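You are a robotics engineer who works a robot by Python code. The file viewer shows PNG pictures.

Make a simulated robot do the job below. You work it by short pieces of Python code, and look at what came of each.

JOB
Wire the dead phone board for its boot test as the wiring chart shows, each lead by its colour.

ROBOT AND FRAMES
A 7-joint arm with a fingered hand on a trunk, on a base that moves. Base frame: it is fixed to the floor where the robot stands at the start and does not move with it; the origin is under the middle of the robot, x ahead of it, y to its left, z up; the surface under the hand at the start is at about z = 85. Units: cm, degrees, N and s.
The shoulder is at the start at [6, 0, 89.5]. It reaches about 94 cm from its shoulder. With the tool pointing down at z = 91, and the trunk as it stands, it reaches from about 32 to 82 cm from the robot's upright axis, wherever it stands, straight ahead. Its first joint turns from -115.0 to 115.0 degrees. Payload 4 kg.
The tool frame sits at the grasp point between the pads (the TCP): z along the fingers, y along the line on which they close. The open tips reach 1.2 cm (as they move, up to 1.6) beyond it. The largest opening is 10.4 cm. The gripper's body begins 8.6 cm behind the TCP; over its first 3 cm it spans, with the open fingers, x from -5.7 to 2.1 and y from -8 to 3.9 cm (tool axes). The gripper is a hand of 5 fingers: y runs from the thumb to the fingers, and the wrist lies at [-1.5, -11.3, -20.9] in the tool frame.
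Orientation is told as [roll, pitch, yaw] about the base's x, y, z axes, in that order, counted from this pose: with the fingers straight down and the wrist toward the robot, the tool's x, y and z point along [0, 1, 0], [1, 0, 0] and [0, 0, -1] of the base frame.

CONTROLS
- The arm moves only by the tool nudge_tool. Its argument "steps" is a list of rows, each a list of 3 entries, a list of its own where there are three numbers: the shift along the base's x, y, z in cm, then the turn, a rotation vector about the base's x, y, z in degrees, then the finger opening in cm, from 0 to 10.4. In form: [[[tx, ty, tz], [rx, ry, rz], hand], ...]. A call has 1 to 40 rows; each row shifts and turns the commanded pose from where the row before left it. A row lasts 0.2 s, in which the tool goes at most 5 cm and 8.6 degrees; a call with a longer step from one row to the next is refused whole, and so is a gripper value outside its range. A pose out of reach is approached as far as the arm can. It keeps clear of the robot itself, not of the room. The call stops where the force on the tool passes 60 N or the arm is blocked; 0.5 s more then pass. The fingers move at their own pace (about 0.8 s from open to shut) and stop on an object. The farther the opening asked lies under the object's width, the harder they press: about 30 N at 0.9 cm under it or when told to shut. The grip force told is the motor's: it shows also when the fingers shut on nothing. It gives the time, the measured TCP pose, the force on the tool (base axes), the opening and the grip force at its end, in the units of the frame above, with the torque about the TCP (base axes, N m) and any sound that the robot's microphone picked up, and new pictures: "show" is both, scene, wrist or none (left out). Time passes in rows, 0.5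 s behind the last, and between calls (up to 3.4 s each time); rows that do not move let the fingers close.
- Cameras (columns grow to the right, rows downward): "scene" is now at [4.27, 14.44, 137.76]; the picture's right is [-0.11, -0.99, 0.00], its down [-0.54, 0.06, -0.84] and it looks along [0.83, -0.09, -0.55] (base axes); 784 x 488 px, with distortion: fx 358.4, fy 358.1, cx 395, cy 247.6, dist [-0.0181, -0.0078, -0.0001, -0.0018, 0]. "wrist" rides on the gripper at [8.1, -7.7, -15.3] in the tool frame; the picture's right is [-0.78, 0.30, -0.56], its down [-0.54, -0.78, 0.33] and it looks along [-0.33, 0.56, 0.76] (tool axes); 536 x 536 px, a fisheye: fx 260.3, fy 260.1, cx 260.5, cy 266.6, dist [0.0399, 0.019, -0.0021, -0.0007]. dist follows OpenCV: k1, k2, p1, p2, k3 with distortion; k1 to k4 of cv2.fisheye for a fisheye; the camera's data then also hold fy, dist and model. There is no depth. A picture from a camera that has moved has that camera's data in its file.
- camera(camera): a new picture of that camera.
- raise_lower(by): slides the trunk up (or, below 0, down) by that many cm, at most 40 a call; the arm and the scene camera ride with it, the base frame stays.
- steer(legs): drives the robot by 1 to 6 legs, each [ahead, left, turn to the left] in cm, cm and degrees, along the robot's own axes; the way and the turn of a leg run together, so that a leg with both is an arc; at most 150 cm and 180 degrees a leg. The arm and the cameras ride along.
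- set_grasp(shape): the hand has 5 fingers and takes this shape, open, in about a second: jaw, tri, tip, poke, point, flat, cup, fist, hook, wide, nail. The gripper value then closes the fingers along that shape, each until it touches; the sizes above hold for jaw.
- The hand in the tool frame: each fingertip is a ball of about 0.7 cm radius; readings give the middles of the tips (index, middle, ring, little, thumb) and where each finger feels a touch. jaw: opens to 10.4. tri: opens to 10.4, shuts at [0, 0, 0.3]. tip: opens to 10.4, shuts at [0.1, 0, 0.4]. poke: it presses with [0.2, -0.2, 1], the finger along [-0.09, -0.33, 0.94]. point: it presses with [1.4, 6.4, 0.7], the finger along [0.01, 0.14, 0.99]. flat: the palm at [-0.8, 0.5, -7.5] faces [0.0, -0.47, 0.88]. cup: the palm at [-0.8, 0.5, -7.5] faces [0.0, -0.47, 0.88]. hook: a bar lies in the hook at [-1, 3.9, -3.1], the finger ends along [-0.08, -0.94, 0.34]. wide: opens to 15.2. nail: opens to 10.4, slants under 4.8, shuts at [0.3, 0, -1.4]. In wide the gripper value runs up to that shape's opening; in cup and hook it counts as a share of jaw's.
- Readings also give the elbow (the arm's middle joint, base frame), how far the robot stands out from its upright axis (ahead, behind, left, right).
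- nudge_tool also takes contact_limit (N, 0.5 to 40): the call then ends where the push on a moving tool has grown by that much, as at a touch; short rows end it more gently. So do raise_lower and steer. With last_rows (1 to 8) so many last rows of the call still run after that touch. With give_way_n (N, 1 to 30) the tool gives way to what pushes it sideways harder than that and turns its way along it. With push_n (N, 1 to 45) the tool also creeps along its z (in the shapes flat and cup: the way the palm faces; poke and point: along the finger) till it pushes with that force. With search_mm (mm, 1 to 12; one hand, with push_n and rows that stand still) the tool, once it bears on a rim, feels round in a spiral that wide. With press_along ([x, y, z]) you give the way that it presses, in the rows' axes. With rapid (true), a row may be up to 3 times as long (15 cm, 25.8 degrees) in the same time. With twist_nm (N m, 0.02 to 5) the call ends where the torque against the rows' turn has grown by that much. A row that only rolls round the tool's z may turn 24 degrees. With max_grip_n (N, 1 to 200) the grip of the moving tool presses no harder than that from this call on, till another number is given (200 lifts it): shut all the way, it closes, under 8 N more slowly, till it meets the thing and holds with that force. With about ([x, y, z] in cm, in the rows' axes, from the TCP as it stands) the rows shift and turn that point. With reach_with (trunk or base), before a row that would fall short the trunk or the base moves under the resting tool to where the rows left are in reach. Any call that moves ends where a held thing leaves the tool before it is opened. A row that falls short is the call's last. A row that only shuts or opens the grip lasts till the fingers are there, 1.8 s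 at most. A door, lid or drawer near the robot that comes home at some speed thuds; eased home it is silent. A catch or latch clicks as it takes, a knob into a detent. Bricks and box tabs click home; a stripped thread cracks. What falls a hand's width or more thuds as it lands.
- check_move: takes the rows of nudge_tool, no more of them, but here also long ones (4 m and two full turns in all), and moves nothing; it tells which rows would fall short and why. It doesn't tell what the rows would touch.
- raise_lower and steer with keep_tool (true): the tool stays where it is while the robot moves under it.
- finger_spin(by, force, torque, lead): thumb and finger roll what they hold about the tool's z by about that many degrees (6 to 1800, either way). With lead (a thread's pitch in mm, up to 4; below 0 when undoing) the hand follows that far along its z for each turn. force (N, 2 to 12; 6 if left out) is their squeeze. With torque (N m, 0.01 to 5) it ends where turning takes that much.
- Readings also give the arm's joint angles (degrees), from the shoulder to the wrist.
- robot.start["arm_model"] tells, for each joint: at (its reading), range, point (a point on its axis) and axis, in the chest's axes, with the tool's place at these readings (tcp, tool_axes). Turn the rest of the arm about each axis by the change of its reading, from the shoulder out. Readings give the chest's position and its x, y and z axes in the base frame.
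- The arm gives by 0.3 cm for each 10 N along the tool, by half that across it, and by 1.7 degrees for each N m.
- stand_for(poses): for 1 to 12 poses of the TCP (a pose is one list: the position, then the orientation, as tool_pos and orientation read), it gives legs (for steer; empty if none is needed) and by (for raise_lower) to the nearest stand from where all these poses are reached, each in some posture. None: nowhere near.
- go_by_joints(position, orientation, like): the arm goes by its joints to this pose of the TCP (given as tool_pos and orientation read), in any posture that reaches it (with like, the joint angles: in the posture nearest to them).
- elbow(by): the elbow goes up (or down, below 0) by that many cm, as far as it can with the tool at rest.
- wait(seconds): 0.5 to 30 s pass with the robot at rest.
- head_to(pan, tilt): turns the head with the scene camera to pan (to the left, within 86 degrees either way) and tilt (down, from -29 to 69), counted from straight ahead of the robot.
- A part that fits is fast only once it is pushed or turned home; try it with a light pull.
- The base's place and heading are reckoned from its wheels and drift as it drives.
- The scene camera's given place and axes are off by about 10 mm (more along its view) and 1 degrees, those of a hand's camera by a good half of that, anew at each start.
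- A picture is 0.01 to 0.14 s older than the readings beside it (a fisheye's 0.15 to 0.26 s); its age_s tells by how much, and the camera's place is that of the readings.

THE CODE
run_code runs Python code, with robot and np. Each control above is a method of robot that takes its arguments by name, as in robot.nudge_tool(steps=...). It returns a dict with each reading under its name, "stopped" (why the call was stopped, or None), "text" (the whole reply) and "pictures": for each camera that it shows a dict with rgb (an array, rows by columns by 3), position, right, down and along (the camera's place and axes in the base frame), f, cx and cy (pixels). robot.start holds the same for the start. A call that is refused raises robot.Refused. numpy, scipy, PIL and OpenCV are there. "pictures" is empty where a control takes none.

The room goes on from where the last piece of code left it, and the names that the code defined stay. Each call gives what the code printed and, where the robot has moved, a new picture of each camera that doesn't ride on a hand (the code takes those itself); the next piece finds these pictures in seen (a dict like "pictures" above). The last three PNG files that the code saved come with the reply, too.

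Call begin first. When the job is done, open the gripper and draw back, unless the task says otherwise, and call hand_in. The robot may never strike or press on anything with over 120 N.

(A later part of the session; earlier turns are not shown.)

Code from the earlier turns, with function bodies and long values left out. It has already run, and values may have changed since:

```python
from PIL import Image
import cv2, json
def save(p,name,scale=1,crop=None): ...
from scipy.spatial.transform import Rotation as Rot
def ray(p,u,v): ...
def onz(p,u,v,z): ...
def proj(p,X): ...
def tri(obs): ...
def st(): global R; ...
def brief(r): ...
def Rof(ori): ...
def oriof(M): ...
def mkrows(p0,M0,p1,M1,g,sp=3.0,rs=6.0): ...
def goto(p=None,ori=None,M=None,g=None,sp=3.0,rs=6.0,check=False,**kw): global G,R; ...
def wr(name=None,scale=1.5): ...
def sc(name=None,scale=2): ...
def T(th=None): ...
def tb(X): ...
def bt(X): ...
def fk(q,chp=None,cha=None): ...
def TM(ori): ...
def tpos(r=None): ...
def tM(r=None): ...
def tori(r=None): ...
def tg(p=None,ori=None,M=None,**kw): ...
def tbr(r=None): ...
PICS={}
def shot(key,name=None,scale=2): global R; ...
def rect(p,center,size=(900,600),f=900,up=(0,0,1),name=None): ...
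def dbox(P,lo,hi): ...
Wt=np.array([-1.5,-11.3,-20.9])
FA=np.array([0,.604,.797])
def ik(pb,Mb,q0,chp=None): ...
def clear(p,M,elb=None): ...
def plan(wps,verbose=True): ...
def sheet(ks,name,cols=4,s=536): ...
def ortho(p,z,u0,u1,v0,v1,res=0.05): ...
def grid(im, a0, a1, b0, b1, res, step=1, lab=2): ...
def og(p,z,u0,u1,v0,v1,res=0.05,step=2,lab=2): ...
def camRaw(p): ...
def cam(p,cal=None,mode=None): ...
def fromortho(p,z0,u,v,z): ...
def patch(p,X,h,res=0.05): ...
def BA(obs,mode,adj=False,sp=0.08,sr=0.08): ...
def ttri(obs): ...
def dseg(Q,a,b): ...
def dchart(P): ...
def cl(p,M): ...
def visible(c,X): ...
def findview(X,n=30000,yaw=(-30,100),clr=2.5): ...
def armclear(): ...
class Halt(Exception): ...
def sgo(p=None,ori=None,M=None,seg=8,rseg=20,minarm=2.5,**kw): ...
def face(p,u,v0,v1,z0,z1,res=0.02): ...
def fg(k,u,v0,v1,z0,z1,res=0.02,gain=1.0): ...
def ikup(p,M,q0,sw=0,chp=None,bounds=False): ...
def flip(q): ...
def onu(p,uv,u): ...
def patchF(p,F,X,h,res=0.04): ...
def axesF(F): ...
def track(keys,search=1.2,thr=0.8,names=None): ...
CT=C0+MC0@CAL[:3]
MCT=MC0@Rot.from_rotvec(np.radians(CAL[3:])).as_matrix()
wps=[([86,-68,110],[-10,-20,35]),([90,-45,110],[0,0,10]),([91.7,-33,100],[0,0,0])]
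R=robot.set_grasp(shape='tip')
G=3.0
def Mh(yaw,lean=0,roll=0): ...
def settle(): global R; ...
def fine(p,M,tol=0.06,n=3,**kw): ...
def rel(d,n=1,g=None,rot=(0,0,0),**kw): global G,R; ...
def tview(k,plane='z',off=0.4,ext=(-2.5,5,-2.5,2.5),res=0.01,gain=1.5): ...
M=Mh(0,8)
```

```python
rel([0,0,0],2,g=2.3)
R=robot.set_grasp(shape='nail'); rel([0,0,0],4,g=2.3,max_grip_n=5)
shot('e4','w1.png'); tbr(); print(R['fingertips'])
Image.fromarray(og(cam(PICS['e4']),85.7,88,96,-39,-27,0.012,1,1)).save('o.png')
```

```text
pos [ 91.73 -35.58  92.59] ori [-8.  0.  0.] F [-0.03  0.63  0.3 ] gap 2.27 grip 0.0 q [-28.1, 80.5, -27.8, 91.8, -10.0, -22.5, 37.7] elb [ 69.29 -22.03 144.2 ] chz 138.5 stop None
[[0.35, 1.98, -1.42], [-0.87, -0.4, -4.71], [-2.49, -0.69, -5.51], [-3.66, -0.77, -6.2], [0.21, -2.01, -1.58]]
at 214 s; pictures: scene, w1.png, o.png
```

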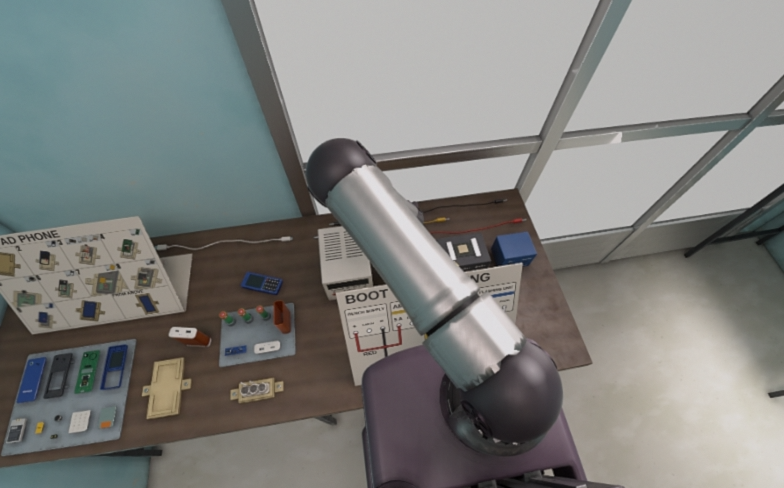

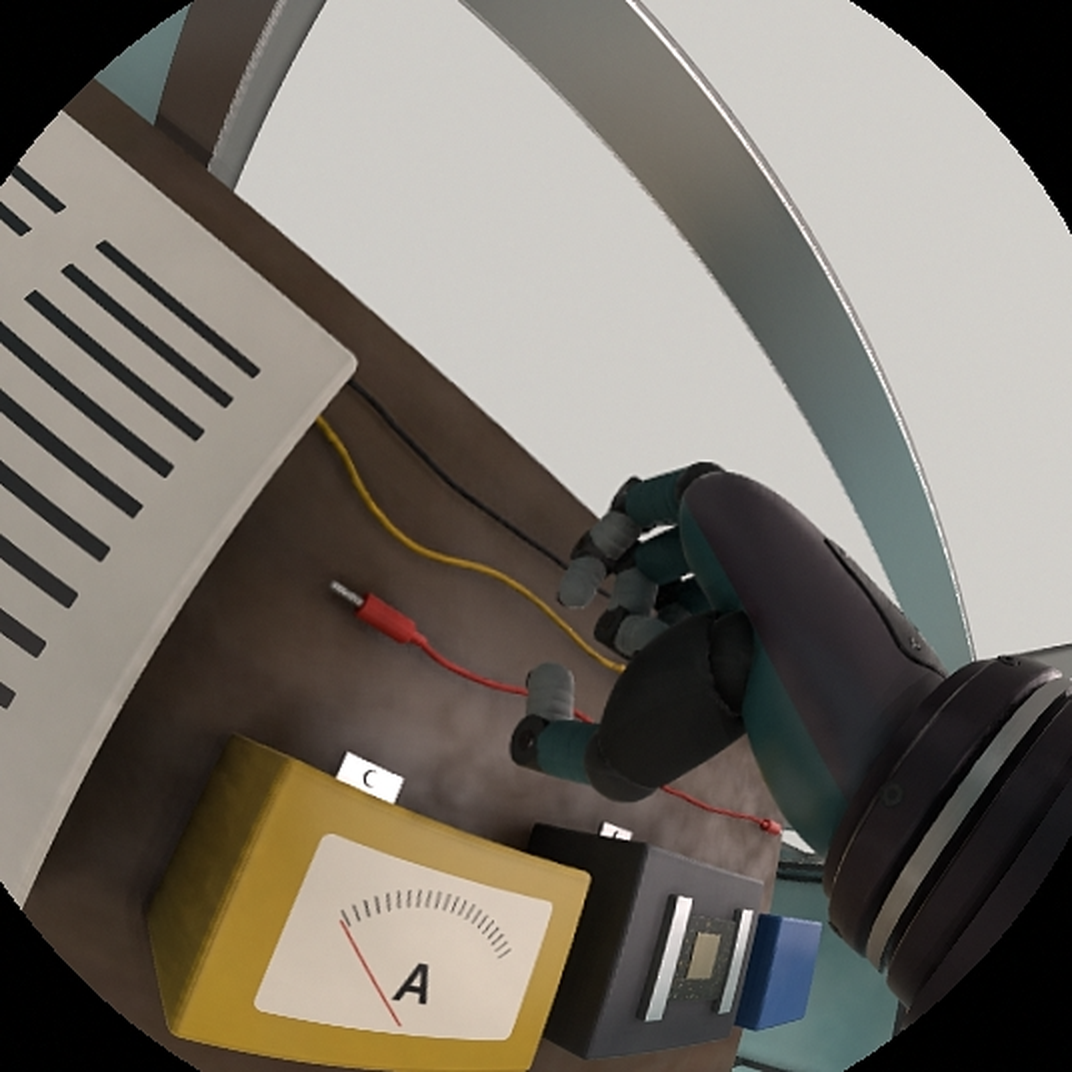

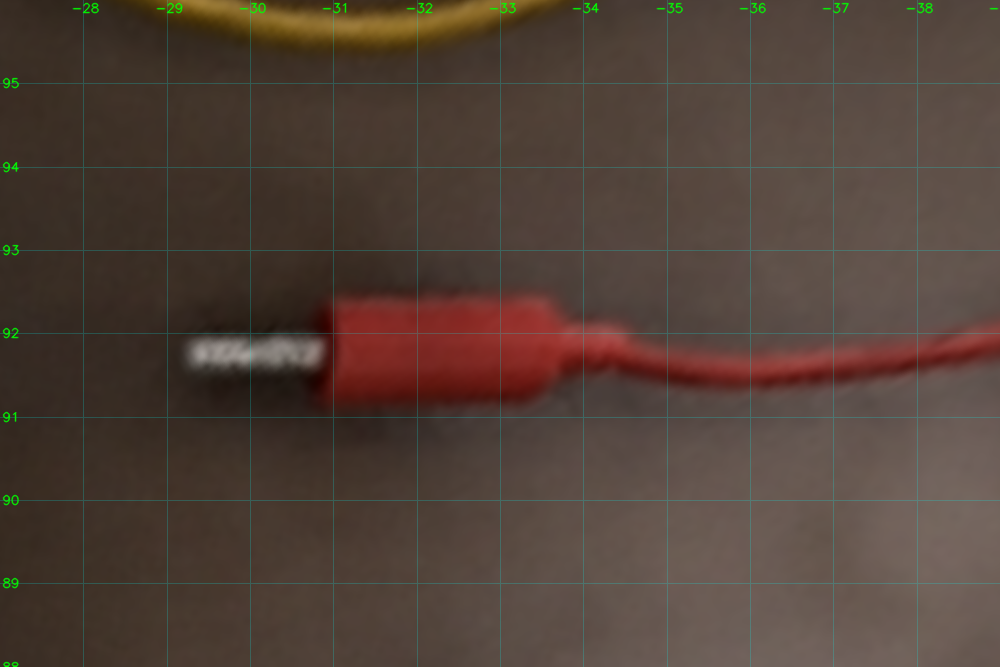

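```python
def tcam(k=None):
    q=dict(PICS[k or 'e4']); q['position']=CT; q['right'],q['down'],q['along']=MCT.T; return q
def onpl(u,v,ax,val):
    o,d=ray(tcam(),u,v); return o+d*(val-o[ax])/d[ax]
for n,(u,v,x) in dict(iMCP=(712,490,.4),iPIP=(632,500,.4),iDIP=(592,552,.4),itip=(577,588,.35),tCMC=(735,665,0),tMCP=(622,765,.2),tIP=(540,742,.2),ttip=(550,685,.21),mDIP=(615,628,-1),mPIP=(635,575,-1)).items(): print(n,onpl(u/2,v/2,0,x))
print(proj(tcam(),np.array(PICS['e4']['tips']))*2)
save(PICS['e4'],'w1.png',6,(235,215,435,415))
```

```text
iMCP [ 0.4   3.59 -7.57]
iPIP [ 0.4   5.17 -3.59]
iDIP [ 0.4   3.36 -1.89]
itip [ 0.35  1.86 -1.51]
tCMC [ 0.   -2.33 -8.69]
tMCP [ 0.2  -4.77 -5.81]
tIP [ 0.2  -4.05 -1.89]
ttip [ 0.21 -1.99 -1.46]
mDIP [-1.    0.64 -2.57]
mPIP [-1.    2.79 -2.99]
[[576.19 585.98]
 [651.65 641.14]
 [701.49 666.52]
 [739.46 679.81]
 [552.   685.12]]
at 214 s; pictures: w1.png
```

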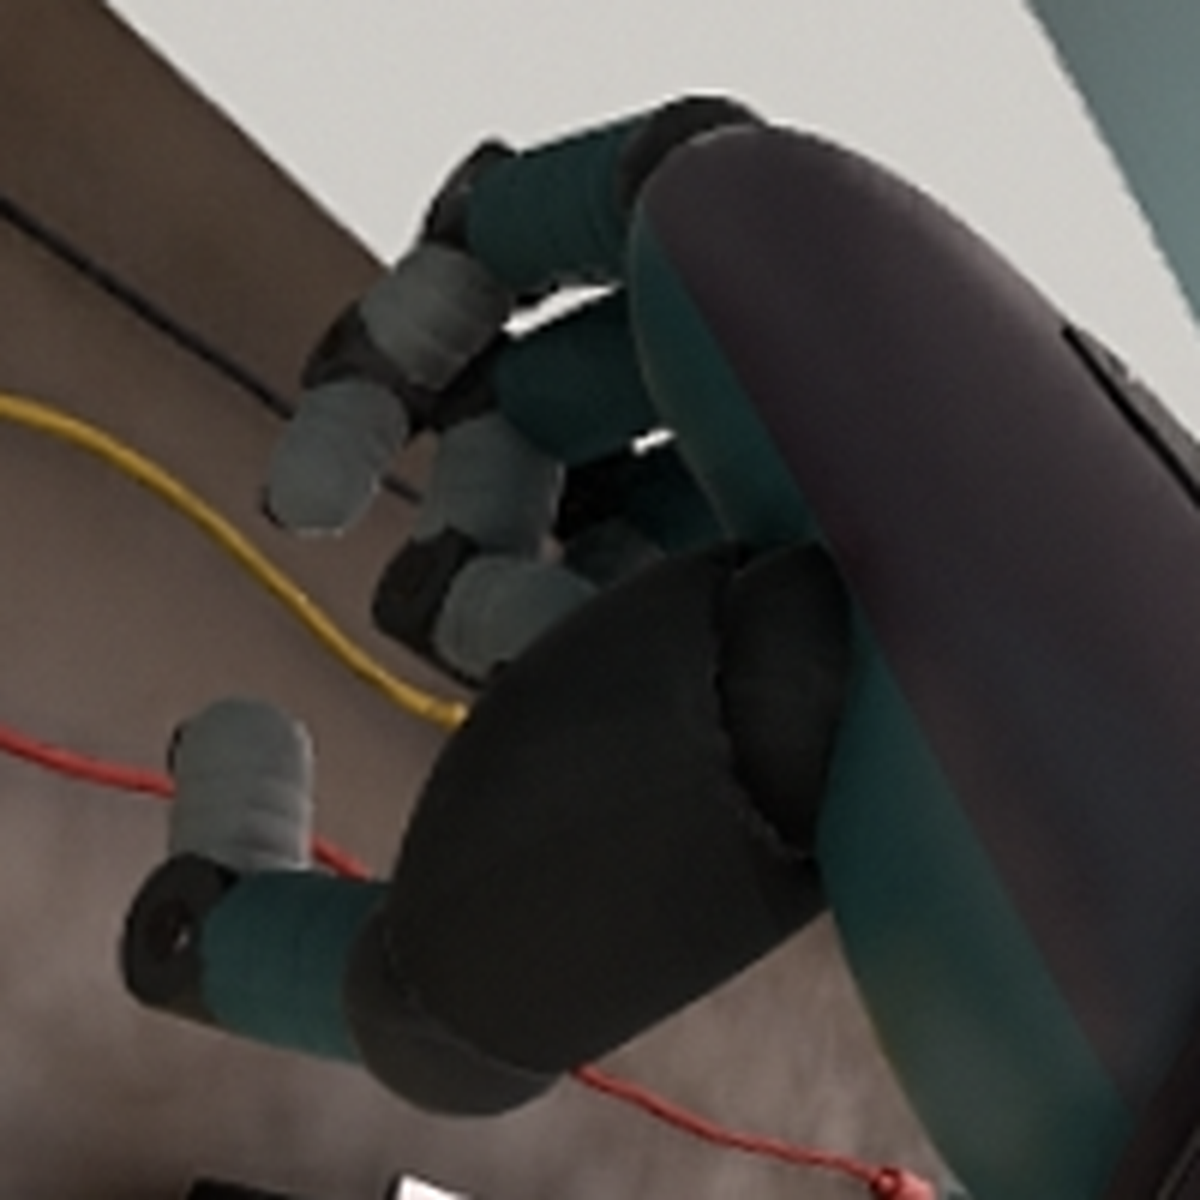

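```python
PIN=np.array([0.3,0,-1.45])
HS=[(Wt,4.1)]+[(Wt+FA*s,r) for s,r in ((3,3.9),(6,3.6),(9,3.2))]+[((9.8,-8.6,-16.9),2.2),((5,-8,-16),1.2)]
for x in (-4.2,-2,0.5): HS+=[((x,1.6,-9.3),1.6),((x,-1,-10.5),1.6),((x,-3.5,-11.2),1.6)]
HS+=[((.6,2.9,-7.6),1.2),((.4,4.6,-3.6),.9),((.4,2.9,-1.9),.8),((.3,1.3,-1.45),.7),((.2,-1.3,-1.45),.7),((.2,-3.5,-1.9),.9),((.2,-4.1,-3.9),.9),((.2,-4.5,-5.8),1.1),((.1,-3.5,-7.3),1.7),
     ((-1,2.6,-3.3),.9),((-1,0.3,-3.0),.8),((-1.1,3,-7.6),1.1),((-2.7,2.3,-3.7),.9),((-2.6,0,-3.7),.8),((-2.9,2.7,-7.9),1.1),((-4.3,1.7,-4.6),.8),((-4,0,-4.5),.7),((-4.6,2,-8.3),1.1)]
HP=np.array([h[0] for h in HS],float); HR=np.array([h[1] for h in HS])
def tcp_for(pinch,M): return np.array(pinch,float)-M@PIN
def pinch(): return tpos()+tM()@PIN
def cls(p,M,skip=('table',)):
    c={k:round(v,1) for k,v in clear(p,M).items() if k not in skip and v<4}; return c
def rd(r=None):
    r=r or R; print('  pinch',pinch(),'F',tb(r.get('mean force',r['wrist_force'])),'gap',r['finger_gap'],'grip',r['gripper_force'],'tips',r['fingertips'][0],r['fingertips'][4],'touch',r.get('touch'),'|',r['stopped'], r.get('sound',''))
M=Mh(0,3)
print(cls(tcp_for([91.73,-32.75,85.75],M),M))
sgo(tcp_for([91.73,-32.75,88.5],M),M=M,contact_limit=4); fine(tcp_for([91.73,-32.75,87.0],M),M,contact_limit=3); rd()
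rel([0,0,-1.6],16,contact_limit=2.5); rd(); print(R.keys())
```

```text
{'sup': 1.1, 'amm': 1.6}
  pinch [ 91.89 -32.79  87.02] F [-0.26  0.03 -0.01] gap 2.27 grip 0.0 tips [0.35, 1.98, -1.42] [0.21, -2.01, -1.58] touch None | None 
  pinch [ 91.72 -32.78  85.73] F [-0.65 -0.44  0.3 ] gap 2.32 grip 0.0 tips [0.27, 1.78, -1.38] [0.21, -2.01, -1.58] touch [[0.56, 1.4, -0.68], None, None, None, None] | stopped in row 16: the force on the tool changed by as much as was asked; the commanded pose now lies on the row's line, as far along as the tool got 
dict_keys(['stopped', 'text', 'time_s', 'tool_pos', 'orientation', 'wrist_force', 'torque', 'finger_gap', 'gripper_force', 'shape', 'fingertips', 'touch', 'joint angles', 'elbow', "joints allow a turn about the tool's z of", 'trunk travel left (down, up)', 'robot x, y, heading', 'stands out', 'chest position', 'chest axes', 'head pan, tilt', 'stopped in row 16', 'pictures'])
at 225 s; pictures: scene
```

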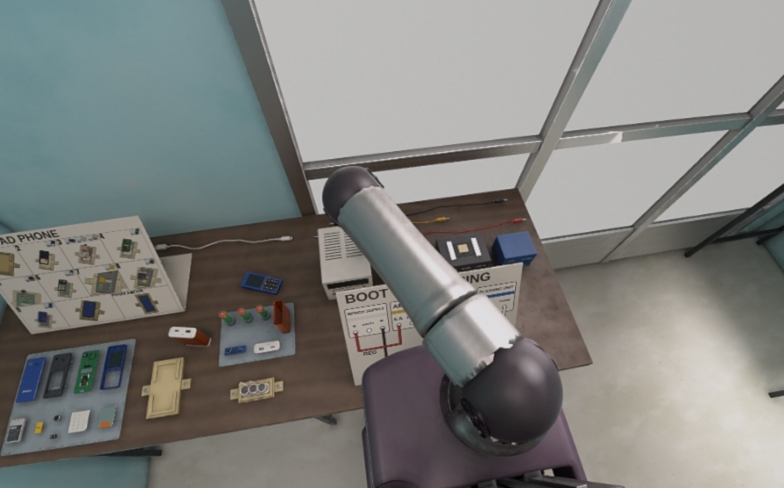

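```python
rel([0,0,0],3,push_n=3); rd()
rel([0,0,0],8,g=0,push_n=3,max_grip_n=5); rd()
rel([0,0,0],4,push_n=3,max_grip_n=10); rd()
rel([0,0,2.4],4); rd()
rel([0,-3,5],6); rd(); shot('e5','w1.png'); rd()
Image.fromarray(np.hstack([tview('e5',off=-1.4),tview('e5','y',0,(-2.5,5,-4,1))])).save('t.png')
```

```text
pinch [ 91.75 -32.76  85.74] F [-1.04  0.17  2.08] gap 2.25 grip 0.0 tips [0.2, 1.82, -1.36] [0.21, -2.01, -1.58] touch [[0.57, 1.43, -0.66], None, None, None, None] | None 
  pinch [ 91.78 -32.83  85.74] F [ 0.79 -0.01  2.8 ] gap 0.74 grip 4.6 tips [0.36, 0.91, -1.45] [0.34, -1.3, -1.54] touch [[0.52, 0.79, -1.17], None, None, None, [0.35, -0.71, -1.41]] | None 
  pinch [ 91.79 -32.83  85.71] F [ 1.16 -0.    2.88] gap 0.7 grip 10.1 tips [0.36, 0.91, -1.45] [0.32, -1.32, -1.65] touch [[0.42, 0.52, -1.06], None, None, None, [0.29, -0.77, -1.4]] | None 
  pinch [ 91.8  -32.9   88.18] F [-0.7  0.1  0.3] gap 0.69 grip 10.3 tips [0.36, 0.91, -1.45] [0.32, -1.32, -1.65] touch [[0.36, 0.4, -1.31], None, None, None, [0.32, -0.73, -1.43]] | None 
  pinch [ 91.82 -36.01  93.22] F [ 0.08 -0.44  0.4 ] gap 0.61 grip 9.7 tips [0.36, 0.91, -1.45] [0.36, -1.34, -1.52] touch [[0.22, 0.44, -1.16], None, None, None, [0.24, -0.78, -1.4]] | None 
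  pinch [ 91.81 -35.98  93.23] F [ 0.1   0.03 -0.44] gap 0.6 grip 10.2 tips [0.36, 0.91, -1.45] [0.36, -1.34, -1.52] touch [[0.31, 0.38, -1.25], None, None, None, [0.24, -0.79, -1.47]] | None
at 233 s; pictures: scene, w1.png, t.png
```

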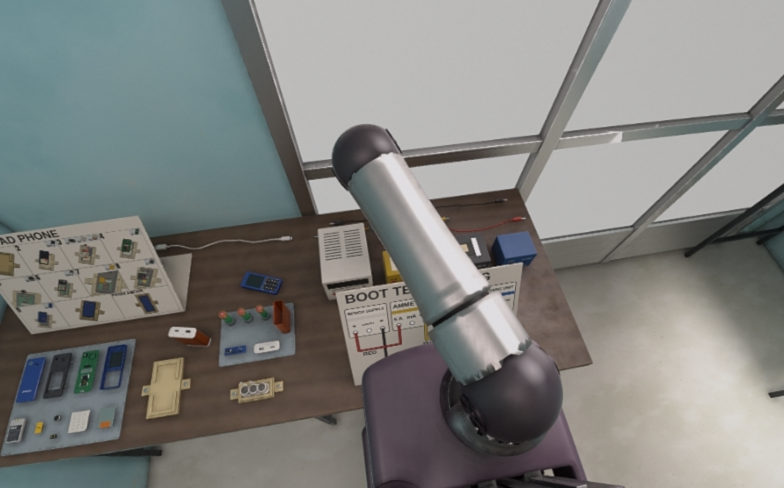

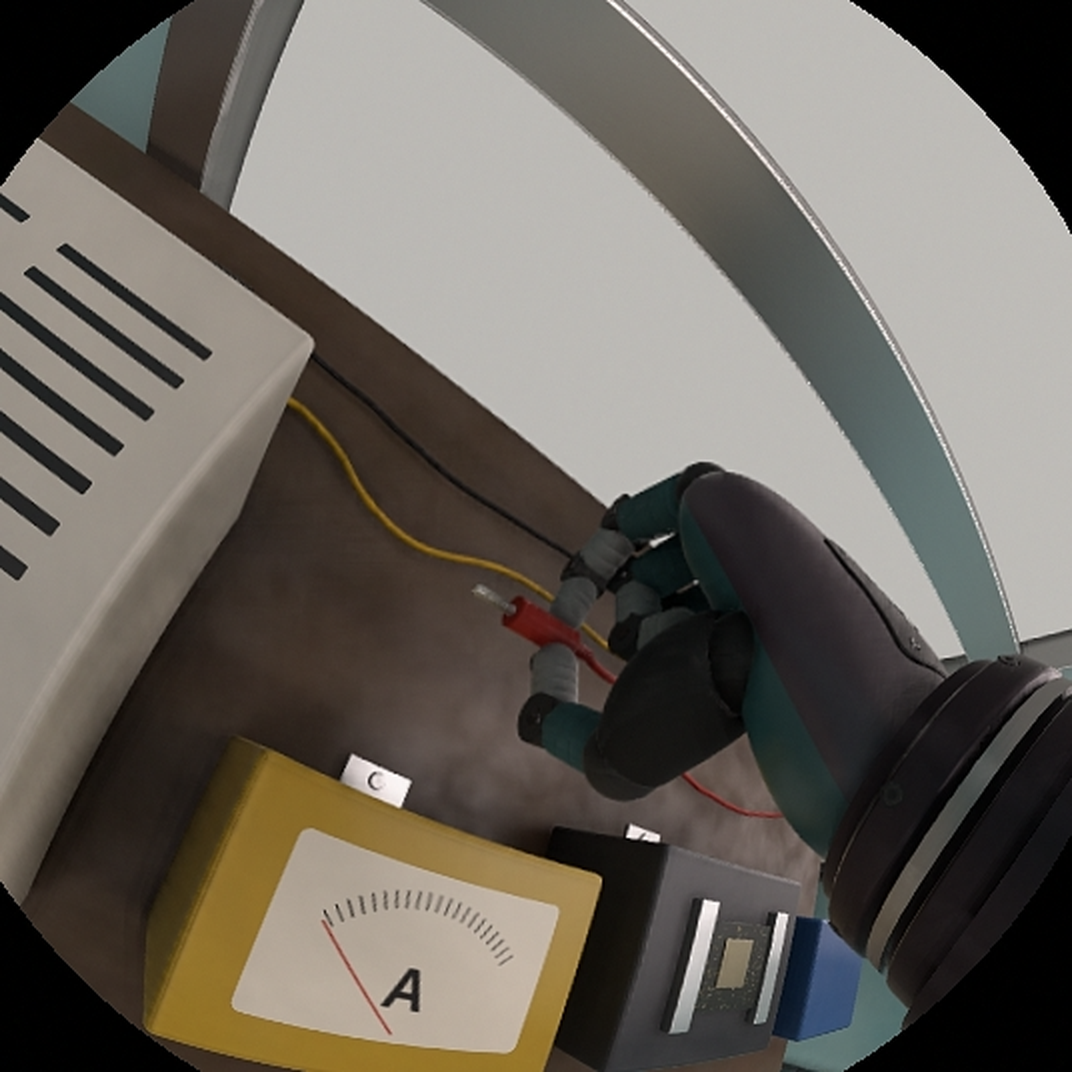

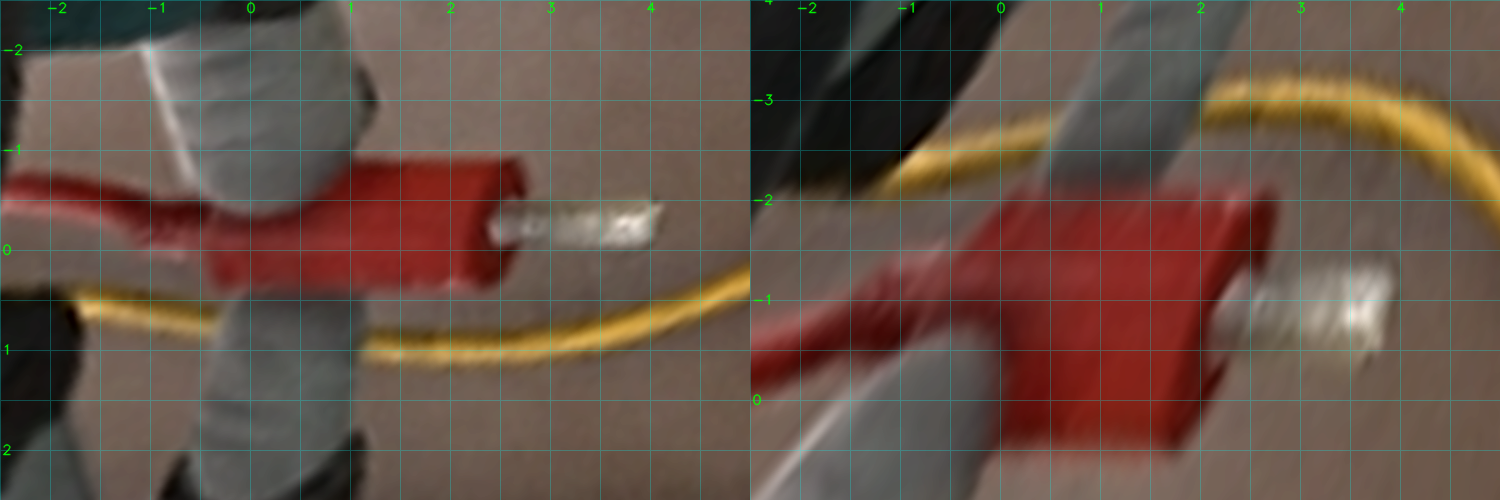

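```python
ims=[]
for f in (15,20):
    rel([0,0,0],5,max_grip_n=f); rd(); shot('e6'); ims.append(tview('e6',off=-1.4,ext=(-2.5,5,-2,2)))
Image.fromarray(np.hstack(ims)).save('t.png')
```

```text
pinch [ 91.81 -35.97  93.22] F [-0.14 -0.25  0.2 ] gap 0.45 grip 14.6 tips [0.39, 0.83, -1.38] [0.27, -1.14, -1.5] touch [[0.28, 0.36, -1.23], None, None, None, [0.33, -0.57, -1.28]] | None 
  pinch [ 91.81 -35.97  93.22] F [-0.    0.03 -0.08] gap 0.55 grip 19.7 tips [0.39, 0.83, -1.38] [0.35, -1.22, -1.48] touch [[0.36, 0.37, -1.32], None, None, None, [0.45, -0.62, -1.44]] | None
at 237 s; pictures: scene, t.png
```

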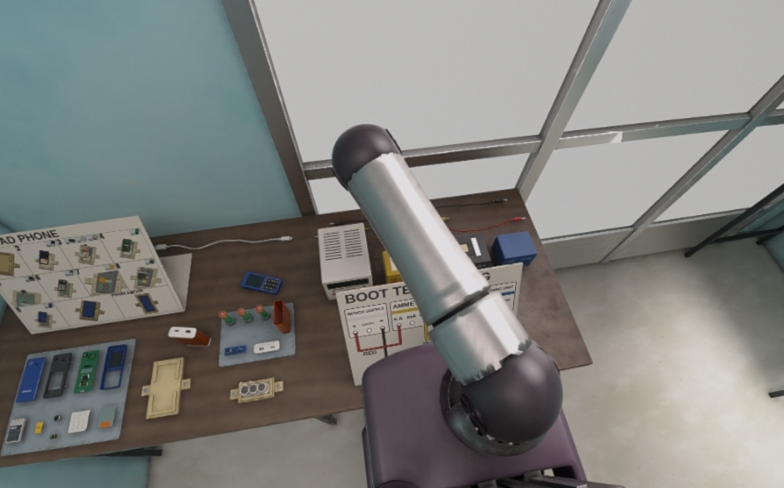

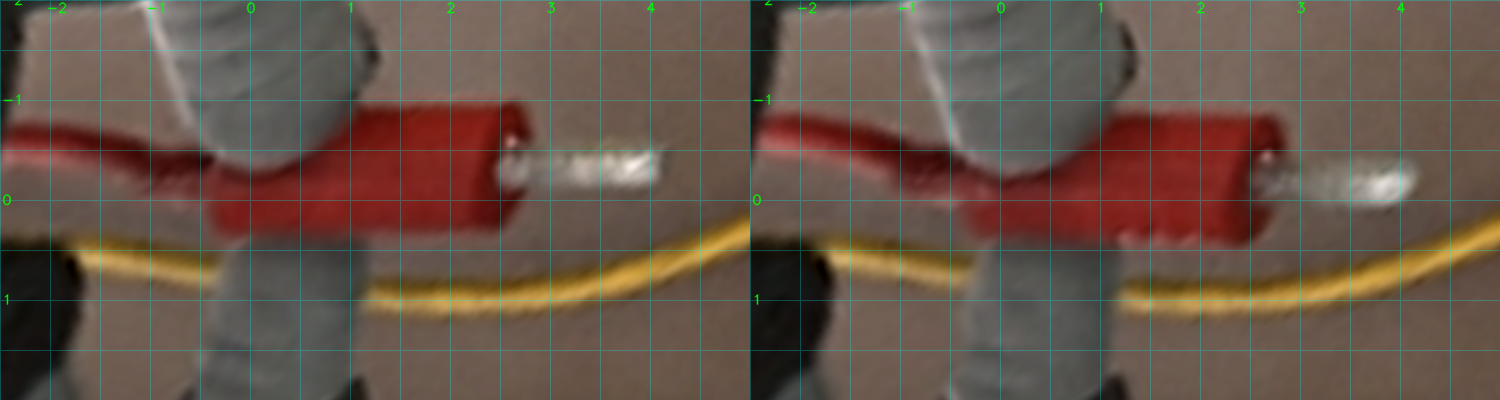

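```python
def pgo(pin,M=None,**kw):
    M=tM() if M is None else M
    return sgo(tcp_for(pin,M),M=M,**kw)
pgo([91.5,-42,106],sp=1.2); pgo([91.5,-52,118],sp=1.2); rd(); tbr()
s1=sc(); shot('e7')
pgo([91,-58,126],sp=1.0); s2=sc(); shot('e8'); rd()
sheet(['e7','e8'],'sheet.png',2,800)
Image.fromarray(np.hstack([cv2.resize(s['rgb'][100:320,380:600],(880,880),interpolation=cv2.INTER_CUBIC) for s in (s1,s2)])).save('s.png')
```

```text
pinch [ 91.41 -51.78 118.14] F [-0.7  -0.63 -0.5 ] gap 0.52 grip 19.9 tips [0.39, 0.83, -1.38] [0.26, -1.17, -1.47] touch [[0.3, 0.39, -1.27], None, None, None, [0.34, -0.67, -1.37]] | None 
pos [ 91.41 -52.16 116.71] ori [-2.9 -0.1 -0.3] F [-0.7  -0.63 -0.5 ] gap 0.52 grip 19.9 q [15.9, 39.7, -4.0, 102.1, -98.8, -11.4, 83.2] elb [ 59.95 -44.02 165.33] chz 138.24 stop None
  pinch [ 91.08 -58.01 125.85] F [ 0.27  0.25 -0.43] gap 0.48 grip 19.8 tips [0.39, 0.83, -1.38] [0.26, -1.17, -1.47] touch [[0.31, 0.33, -1.26], None, None, None, [0.27, -0.7, -1.45]] | None
at 248 s; pictures: scene, sheet.png, s.png
```

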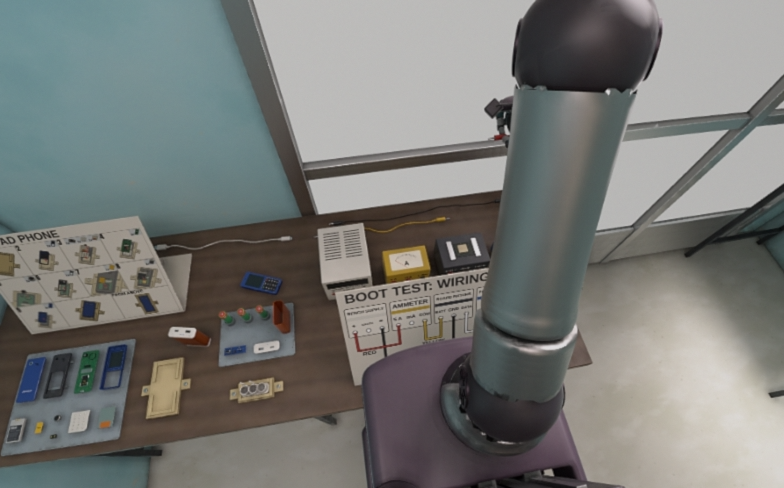

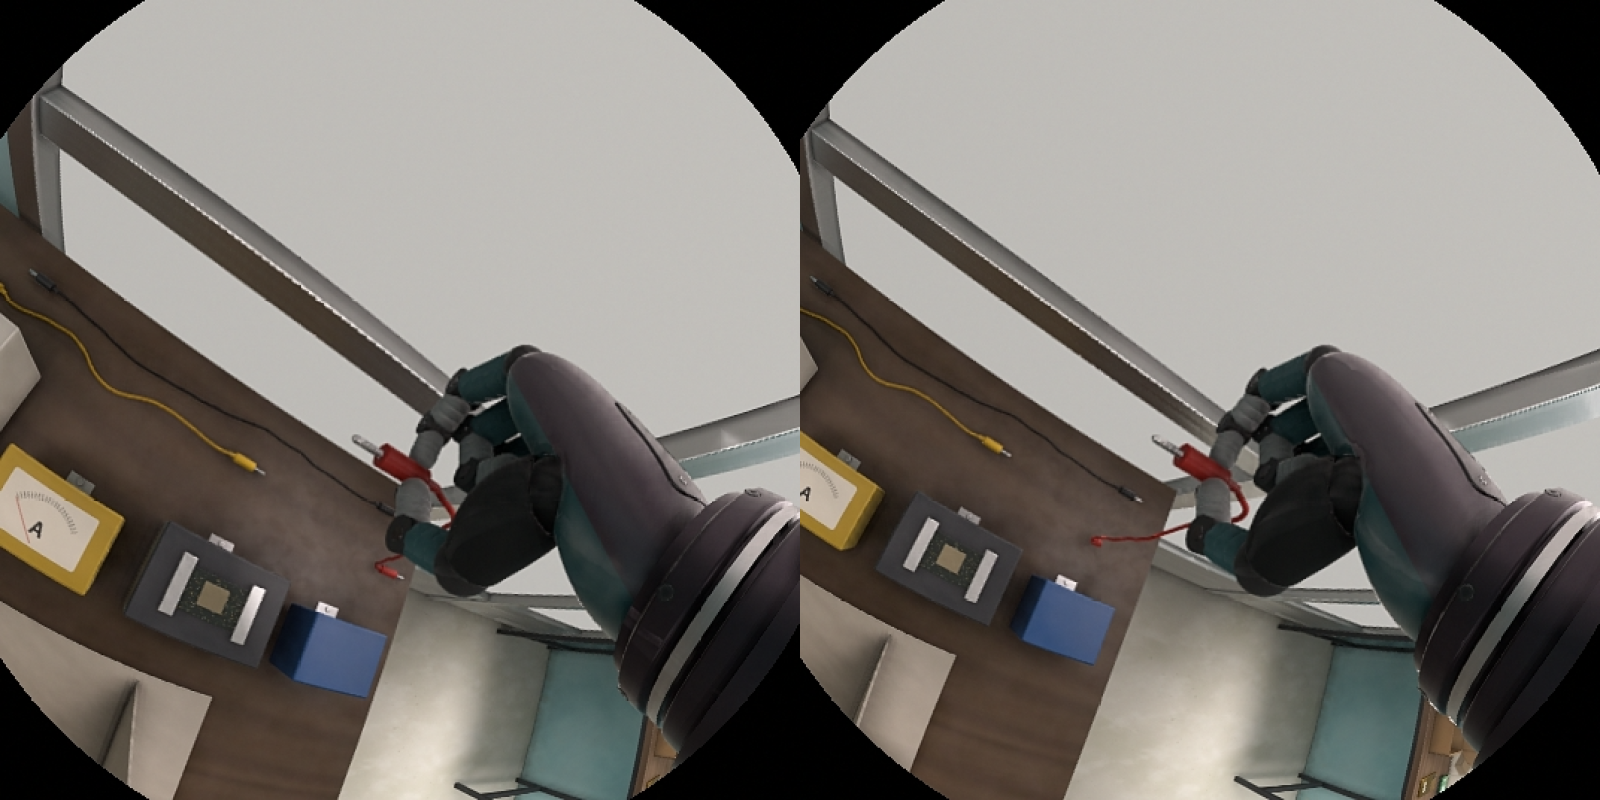

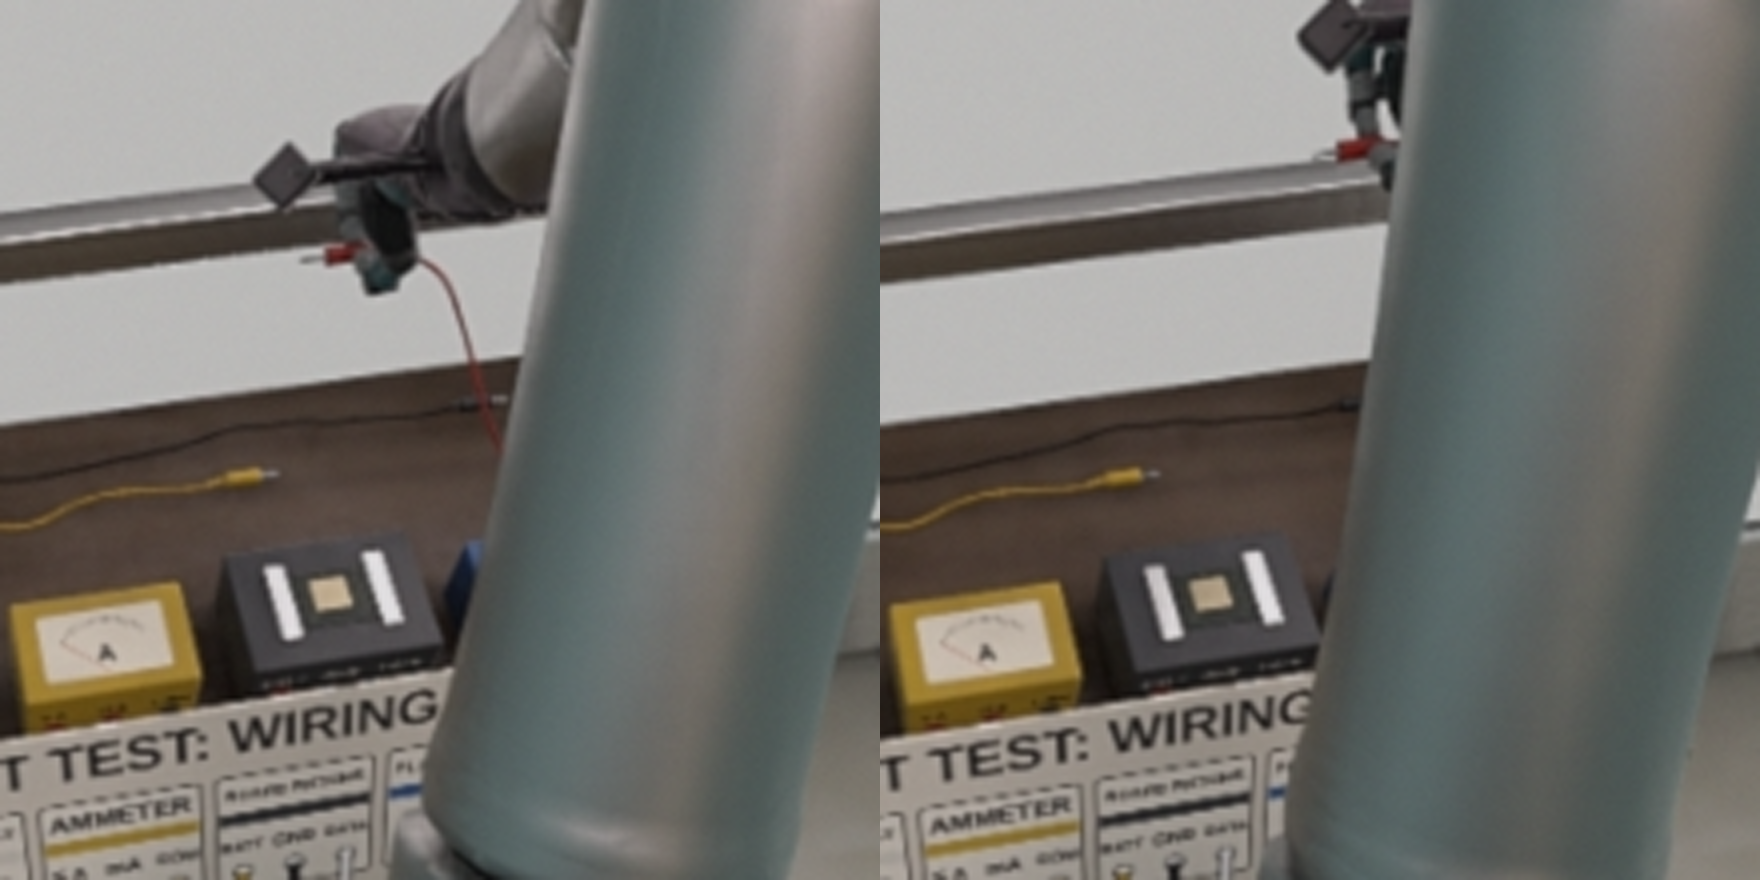

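```python
def pplan(w): return plan([(tcp_for(p,M),M) for p,M in w])
M0=Mh(0,3)
w=[([91,-58,130],M0),([91,-28,130],M0),([91,-28,125],M0),([91,-40,116],M0),([88,-46,108],Mh(-10,3,15)),([82,-42,104],Mh(-50,5,15)),([77,-35,102],Mh(-90,8,0)),([72,-30.5,98],Mh(-90,8,-10)),([72,-30.5,88.7],Mh(-90,5,-12)),([74.3,-30.5,88.7],Mh(-90,5,-12))]
pplan(w);
pgo(*w[0],sp=1.0); pgo(*w[1],sp=1.0); R=robot.wait(seconds=2); shot('e9'); s1=sc(); rd(); tbr()
R=robot.wait(seconds=0.6); shot('e10')
sheet(['e9','e10'],'sheet.png',2,800)
```

```text
[ 91.   -58.38 128.57] [-3.  0.  0.] clear (10.0, 'win') ikerr 0.0 q [   7.   31.  -26.   95. -125.  -32.  111.]
[ 91.   -28.38 128.57] [-3.  0.  0.] clear (10.0, 'win') ikerr 0.0 q [ -51.   32.  -49.  103. -143.  -21.  162.]
[ 91.   -28.38 123.57] [-3.  0.  0.] clear (10.0, 'win') ikerr 0.0 q [ -43.   35.  -39.  105. -138.  -13.  157.]
[ 91.   -40.38 114.57] [-3.  0.  0.] clear (10.0, 'win') ikerr 0.0 q [   9.   40.    6.  108. -148.    6.  140.]
[ 88.3  -46.43 106.62] [ -3. -15. -10.] clear (9.7, 'chart') ikerr 0.01 q [  50.   70.   44.  116. -164.   50.  123.]
[ 81.91 -42.55 102.63] [ -5. -15. -50.] clear (5.7, 'chart') ikerr 0.0 q [  33.   85.   51.  113. -135.   94.  141.]
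[ 76.5  -35.   100.61] [ -8.   0. -90.] clear (6.0, 'chart') ikerr 0.0 q [  29.   98.   68.  100. -106.  107.  161.]
[ 71.5  -30.26  96.63] [ -8.  10. -90.] clear (2.2, 'chart') ikerr 0.0 q [  31.  104.   67.  106. -109.  100.  167.]
[ 71.57 -30.21  87.31] [ -5.  12. -90.] clear (0.5, 'chart') ikerr 0.0 q [  31.  112.   58.   98. -119.   90.  168.]
[ 73.87 -30.21  87.31] [ -5.  12. -90.] clear (0.3, 'amm') ikerr 0.0 q [  29.  111.   60.   95. -118.   89.  165.]
  pinch [ 90.96 -28.13 130.2 ] F [ 0.24 -0.32 -0.09] gap 0.54 grip 19.8 tips [0.39, 0.83, -1.38] [0.46, -1.24, -1.48] touch [[0.27, 0.35, -1.29], None, None, None, [0.4, -0.71, -1.33]] | None 
pos [ 90.95 -28.5  128.77] ori [-2.8  0.2 -0. ] F [-0.51  0.77 -0.4 ] gap 0.54 grip 19.8 q [-55.3, 34.4, -56.6, 103.6, -131.0, -24.6, 151.9] elb [ 49.88 -21.41 166.69] chz 138.24 stop None
at 263 s; pictures: scene, sheet.png
```

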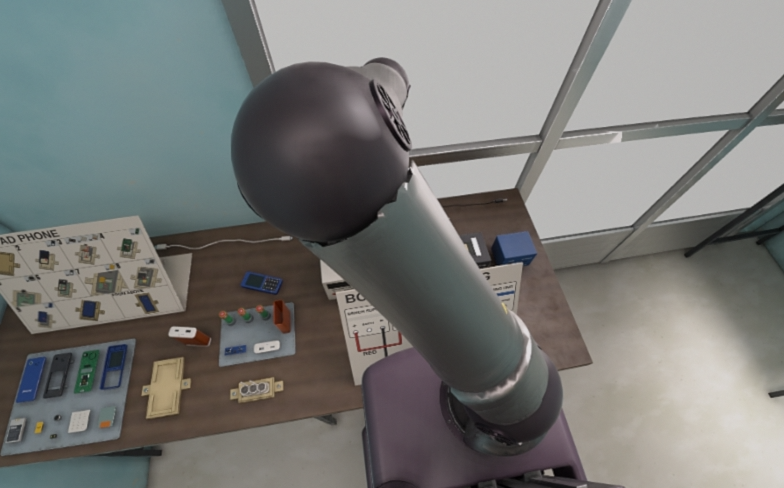

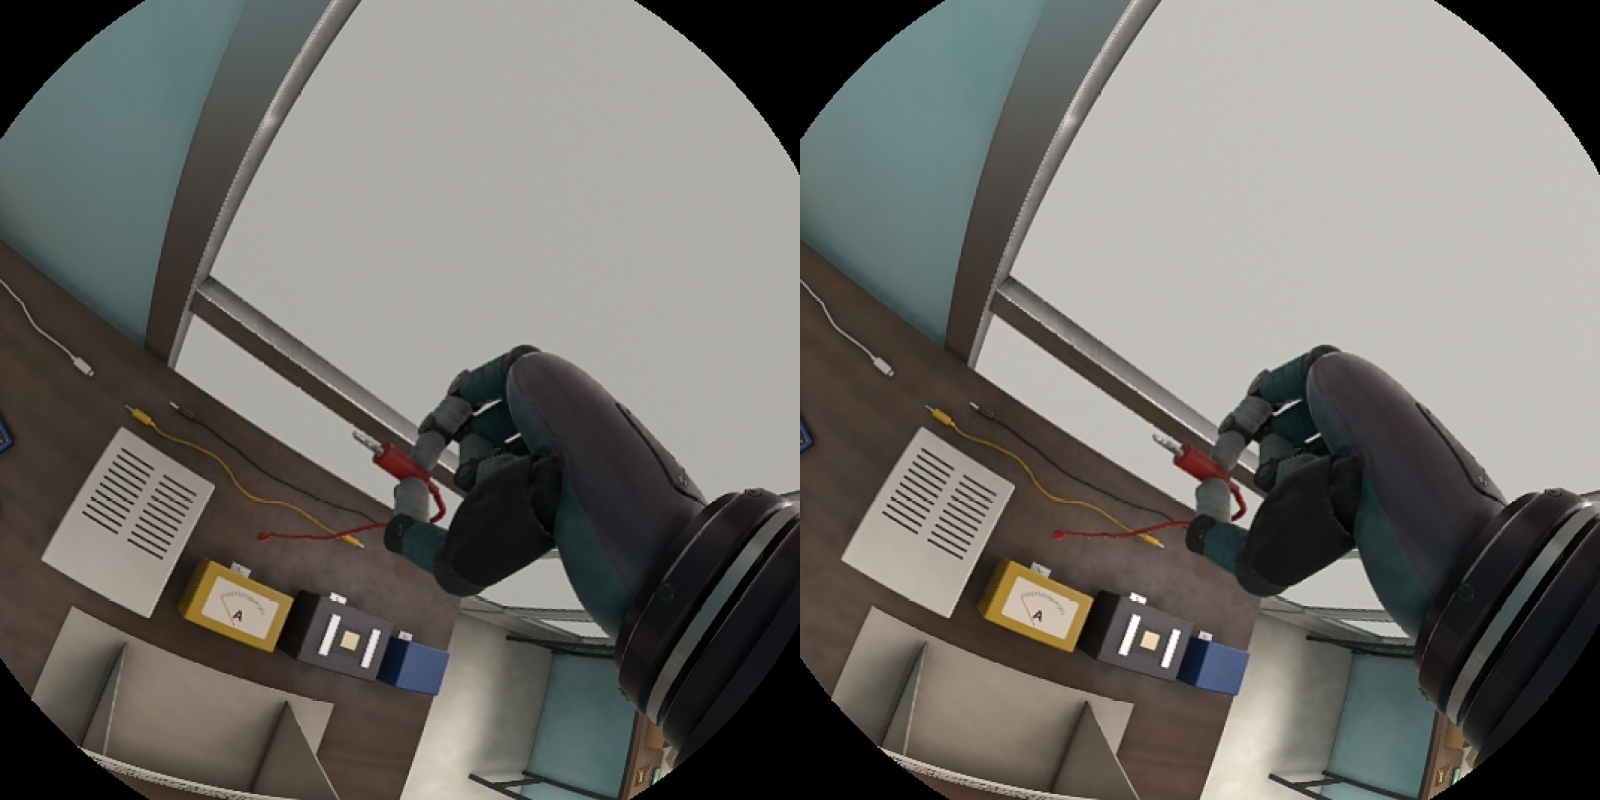

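```python
M1=Mh(0,3,35)
pplan([([91,-28,130],M1)])
pgo([91,-28,130],M1,rs=3); tbr()
R=robot.elbow(by=6); tbr(); rd()
w=[([91,-28,125],M1),([91,-40,116],M1),([88,-46,108],Mh(-10,3,20)),([82,-42,104],Mh(-50,5,10)),([77,-35,102],Mh(-90,8,0)),([72,-30.5,98],Mh(-90,8,-10)),([72,-30.5,88.7],Mh(-90,5,-12)),([74.3,-30.5,88.7],Mh(-90,5,-12))]
pplan(w);
R=robot.wait(seconds=2); shot('e11','w1.png')
```

```text
[ 91.82 -28.38 128.83] [ -3. -35.   0.] clear (10.4, 'win') ikerr 0.0 q [ -29.   27.  -15.  123. -157.   41.  172.]
pos [ 91.8 -28.3 128.9] ori [ -3.1 -34.7   0.4] F [ 0.12 -0.66  0.1 ] gap 0.5 grip 19.9 q [-6.1, 25.9, 11.2, 123.7, -153.6, 44.8, 158.8] elb [ 53.71 -36.18 169.78] chz 138.28 stop None
pos [ 91.81 -28.31 128.88] ori [ -3.1 -34.7   0.4] F [-0.15  1.29 -0.8 ] gap 0.5 grip 19.7 q [-6.1, 25.9, 11.1, 123.7, -153.6, 44.8, 158.8] elb [ 53.71 -36.18 169.78] chz 138.28 stop None
  pinch [ 90.99 -27.94 130.06] F [-0.15  1.29 -0.8 ] gap 0.5 grip 19.7 tips [0.39, 0.83, -1.38] [0.32, -1.28, -1.57] touch [[0.25, 0.37, -1.27], None, None, None, [0.34, -0.7, -1.25]] | None 
[ 91.82 -28.38 123.83] [ -3. -35.   0.] clear (12.1, 'win') ikerr 0.0 q [  -6.   36.   11.  123. -157.   53.  162.]
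[ 91.82 -40.38 114.83] [ -3. -35.   0.] clear (10.7, 'chart') ikerr 4.68 q [  -6.   51.   -1.  120. -164.   63.  172.]
[ 88.42 -46.45 106.65] [ -3. -20. -10.] clear (7.9, 'chart') ikerr 4.17 q [  61.   84.   59.  116. -164.   57.  102.]
[ 81.83 -42.46 102.6 ] [ -5. -10. -50.] clear (7.0, 'chart') ikerr 0.0 q [  41.   92.   60.  113. -139.   97.  130.]
[ 76.5  -35.   100.61] [ -8.   0. -90.] clear (6.0, 'chart') ikerr 0.0 q [  32.  105.   74.  100. -114.  115.  158.]
[ 71.5  -30.26  96.63] [ -8.  10. -90.] clear (2.2, 'chart') ikerr 0.0 q [  34.  112.   72.  106. -117.  108.  163.]
[ 71.57 -30.21  87.31] [ -5.  12. -90.] clear (-0.9, 'chart') ikerr 0.0 q [  35.  119.   63.   98. -127.   97.  163.]
[ 73.87 -30.21  87.31] [ -5.  12. -90.] clear (-0.2, 'chart') ikerr 0.0 q [  33.  118.   65.   94. -125.   96.  160.]
at 270 s; pictures: scene, w1.png
```

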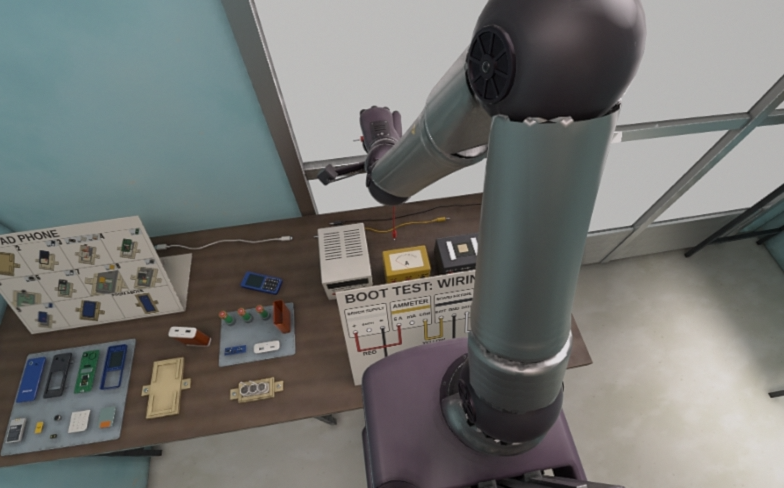

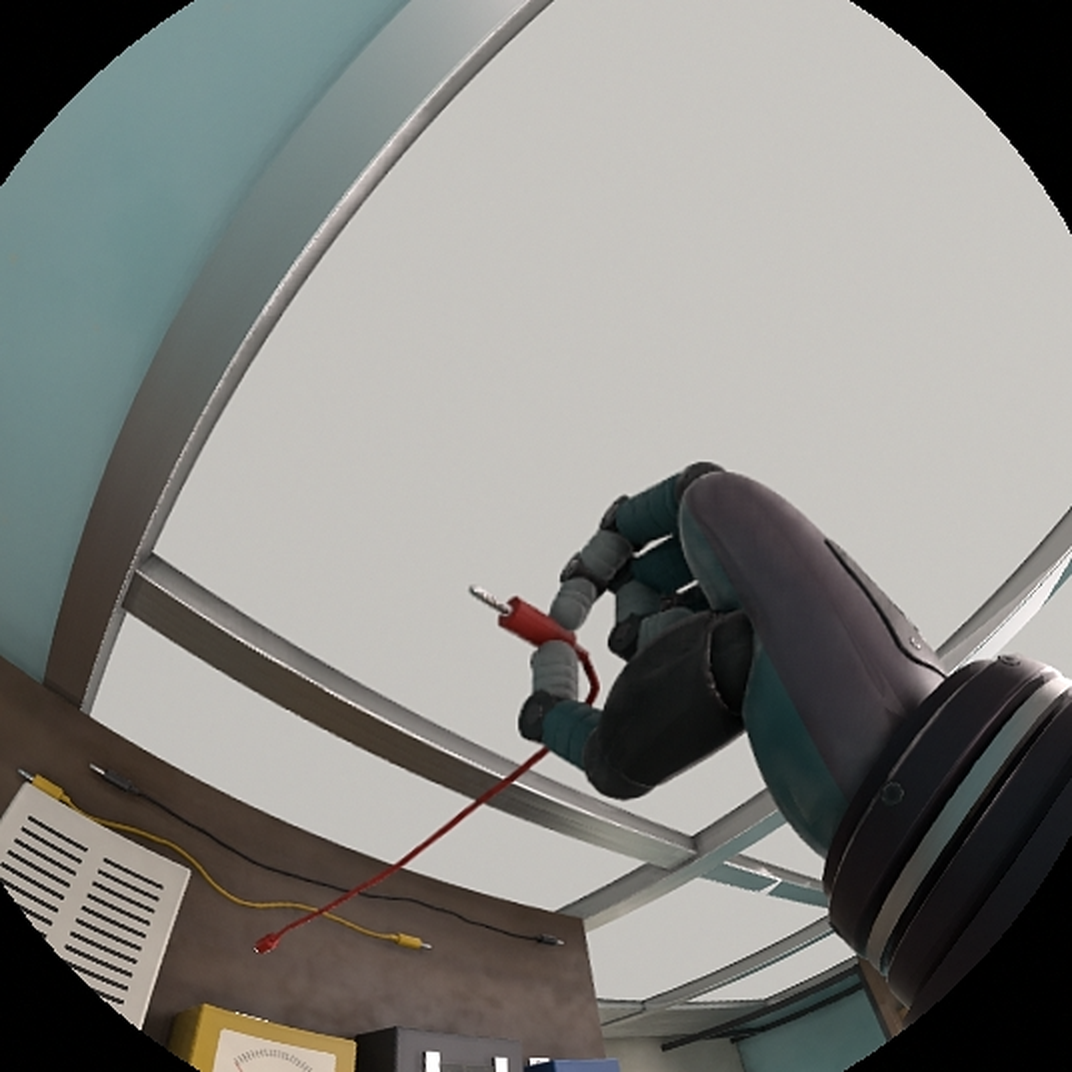

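```python
s=536/800
print(ttri([('e9',262*s,538*s),('e11',265/2,944/2)]), ttri([('e10',(1059-800)*s,535*s),('e11',265/2,944/2)]))
pgo([91,-28,130],Mh(0,3,5),rs=3); tbr()
R=robot.wait(seconds=3); shot('e12'); 
print(tb(onz(cam(PICS['e11']),265/2,944/2,92)),tb(onz(cam(PICS['e11']),265/2,944/2,88)))
sheet(['e12'],'sheet.png',1,1072)
```

```text
(array([ 89.73, -32.46,  94.5 ]), [0.59, 0.59]) (array([ 90.05, -32.51,  93.44]), [0.32, 0.32])
pos [ 91.09 -28.5  128.51] ori [-2.9 -4.8 -0.3] F [ 0.41  0.71 -0.2 ] gap 0.48 grip 19.5 q [-6.9, 22.2, 7.6, 107.3, -55.5, 16.5, 60.9] elb [ 51.64 -36.47 171.08] chz 138.31 stop None
[ 90.52 -32.64  92.  ] [ 91.75 -33.91  88.  ]
at 277 s; pictures: scene, sheet.png
```

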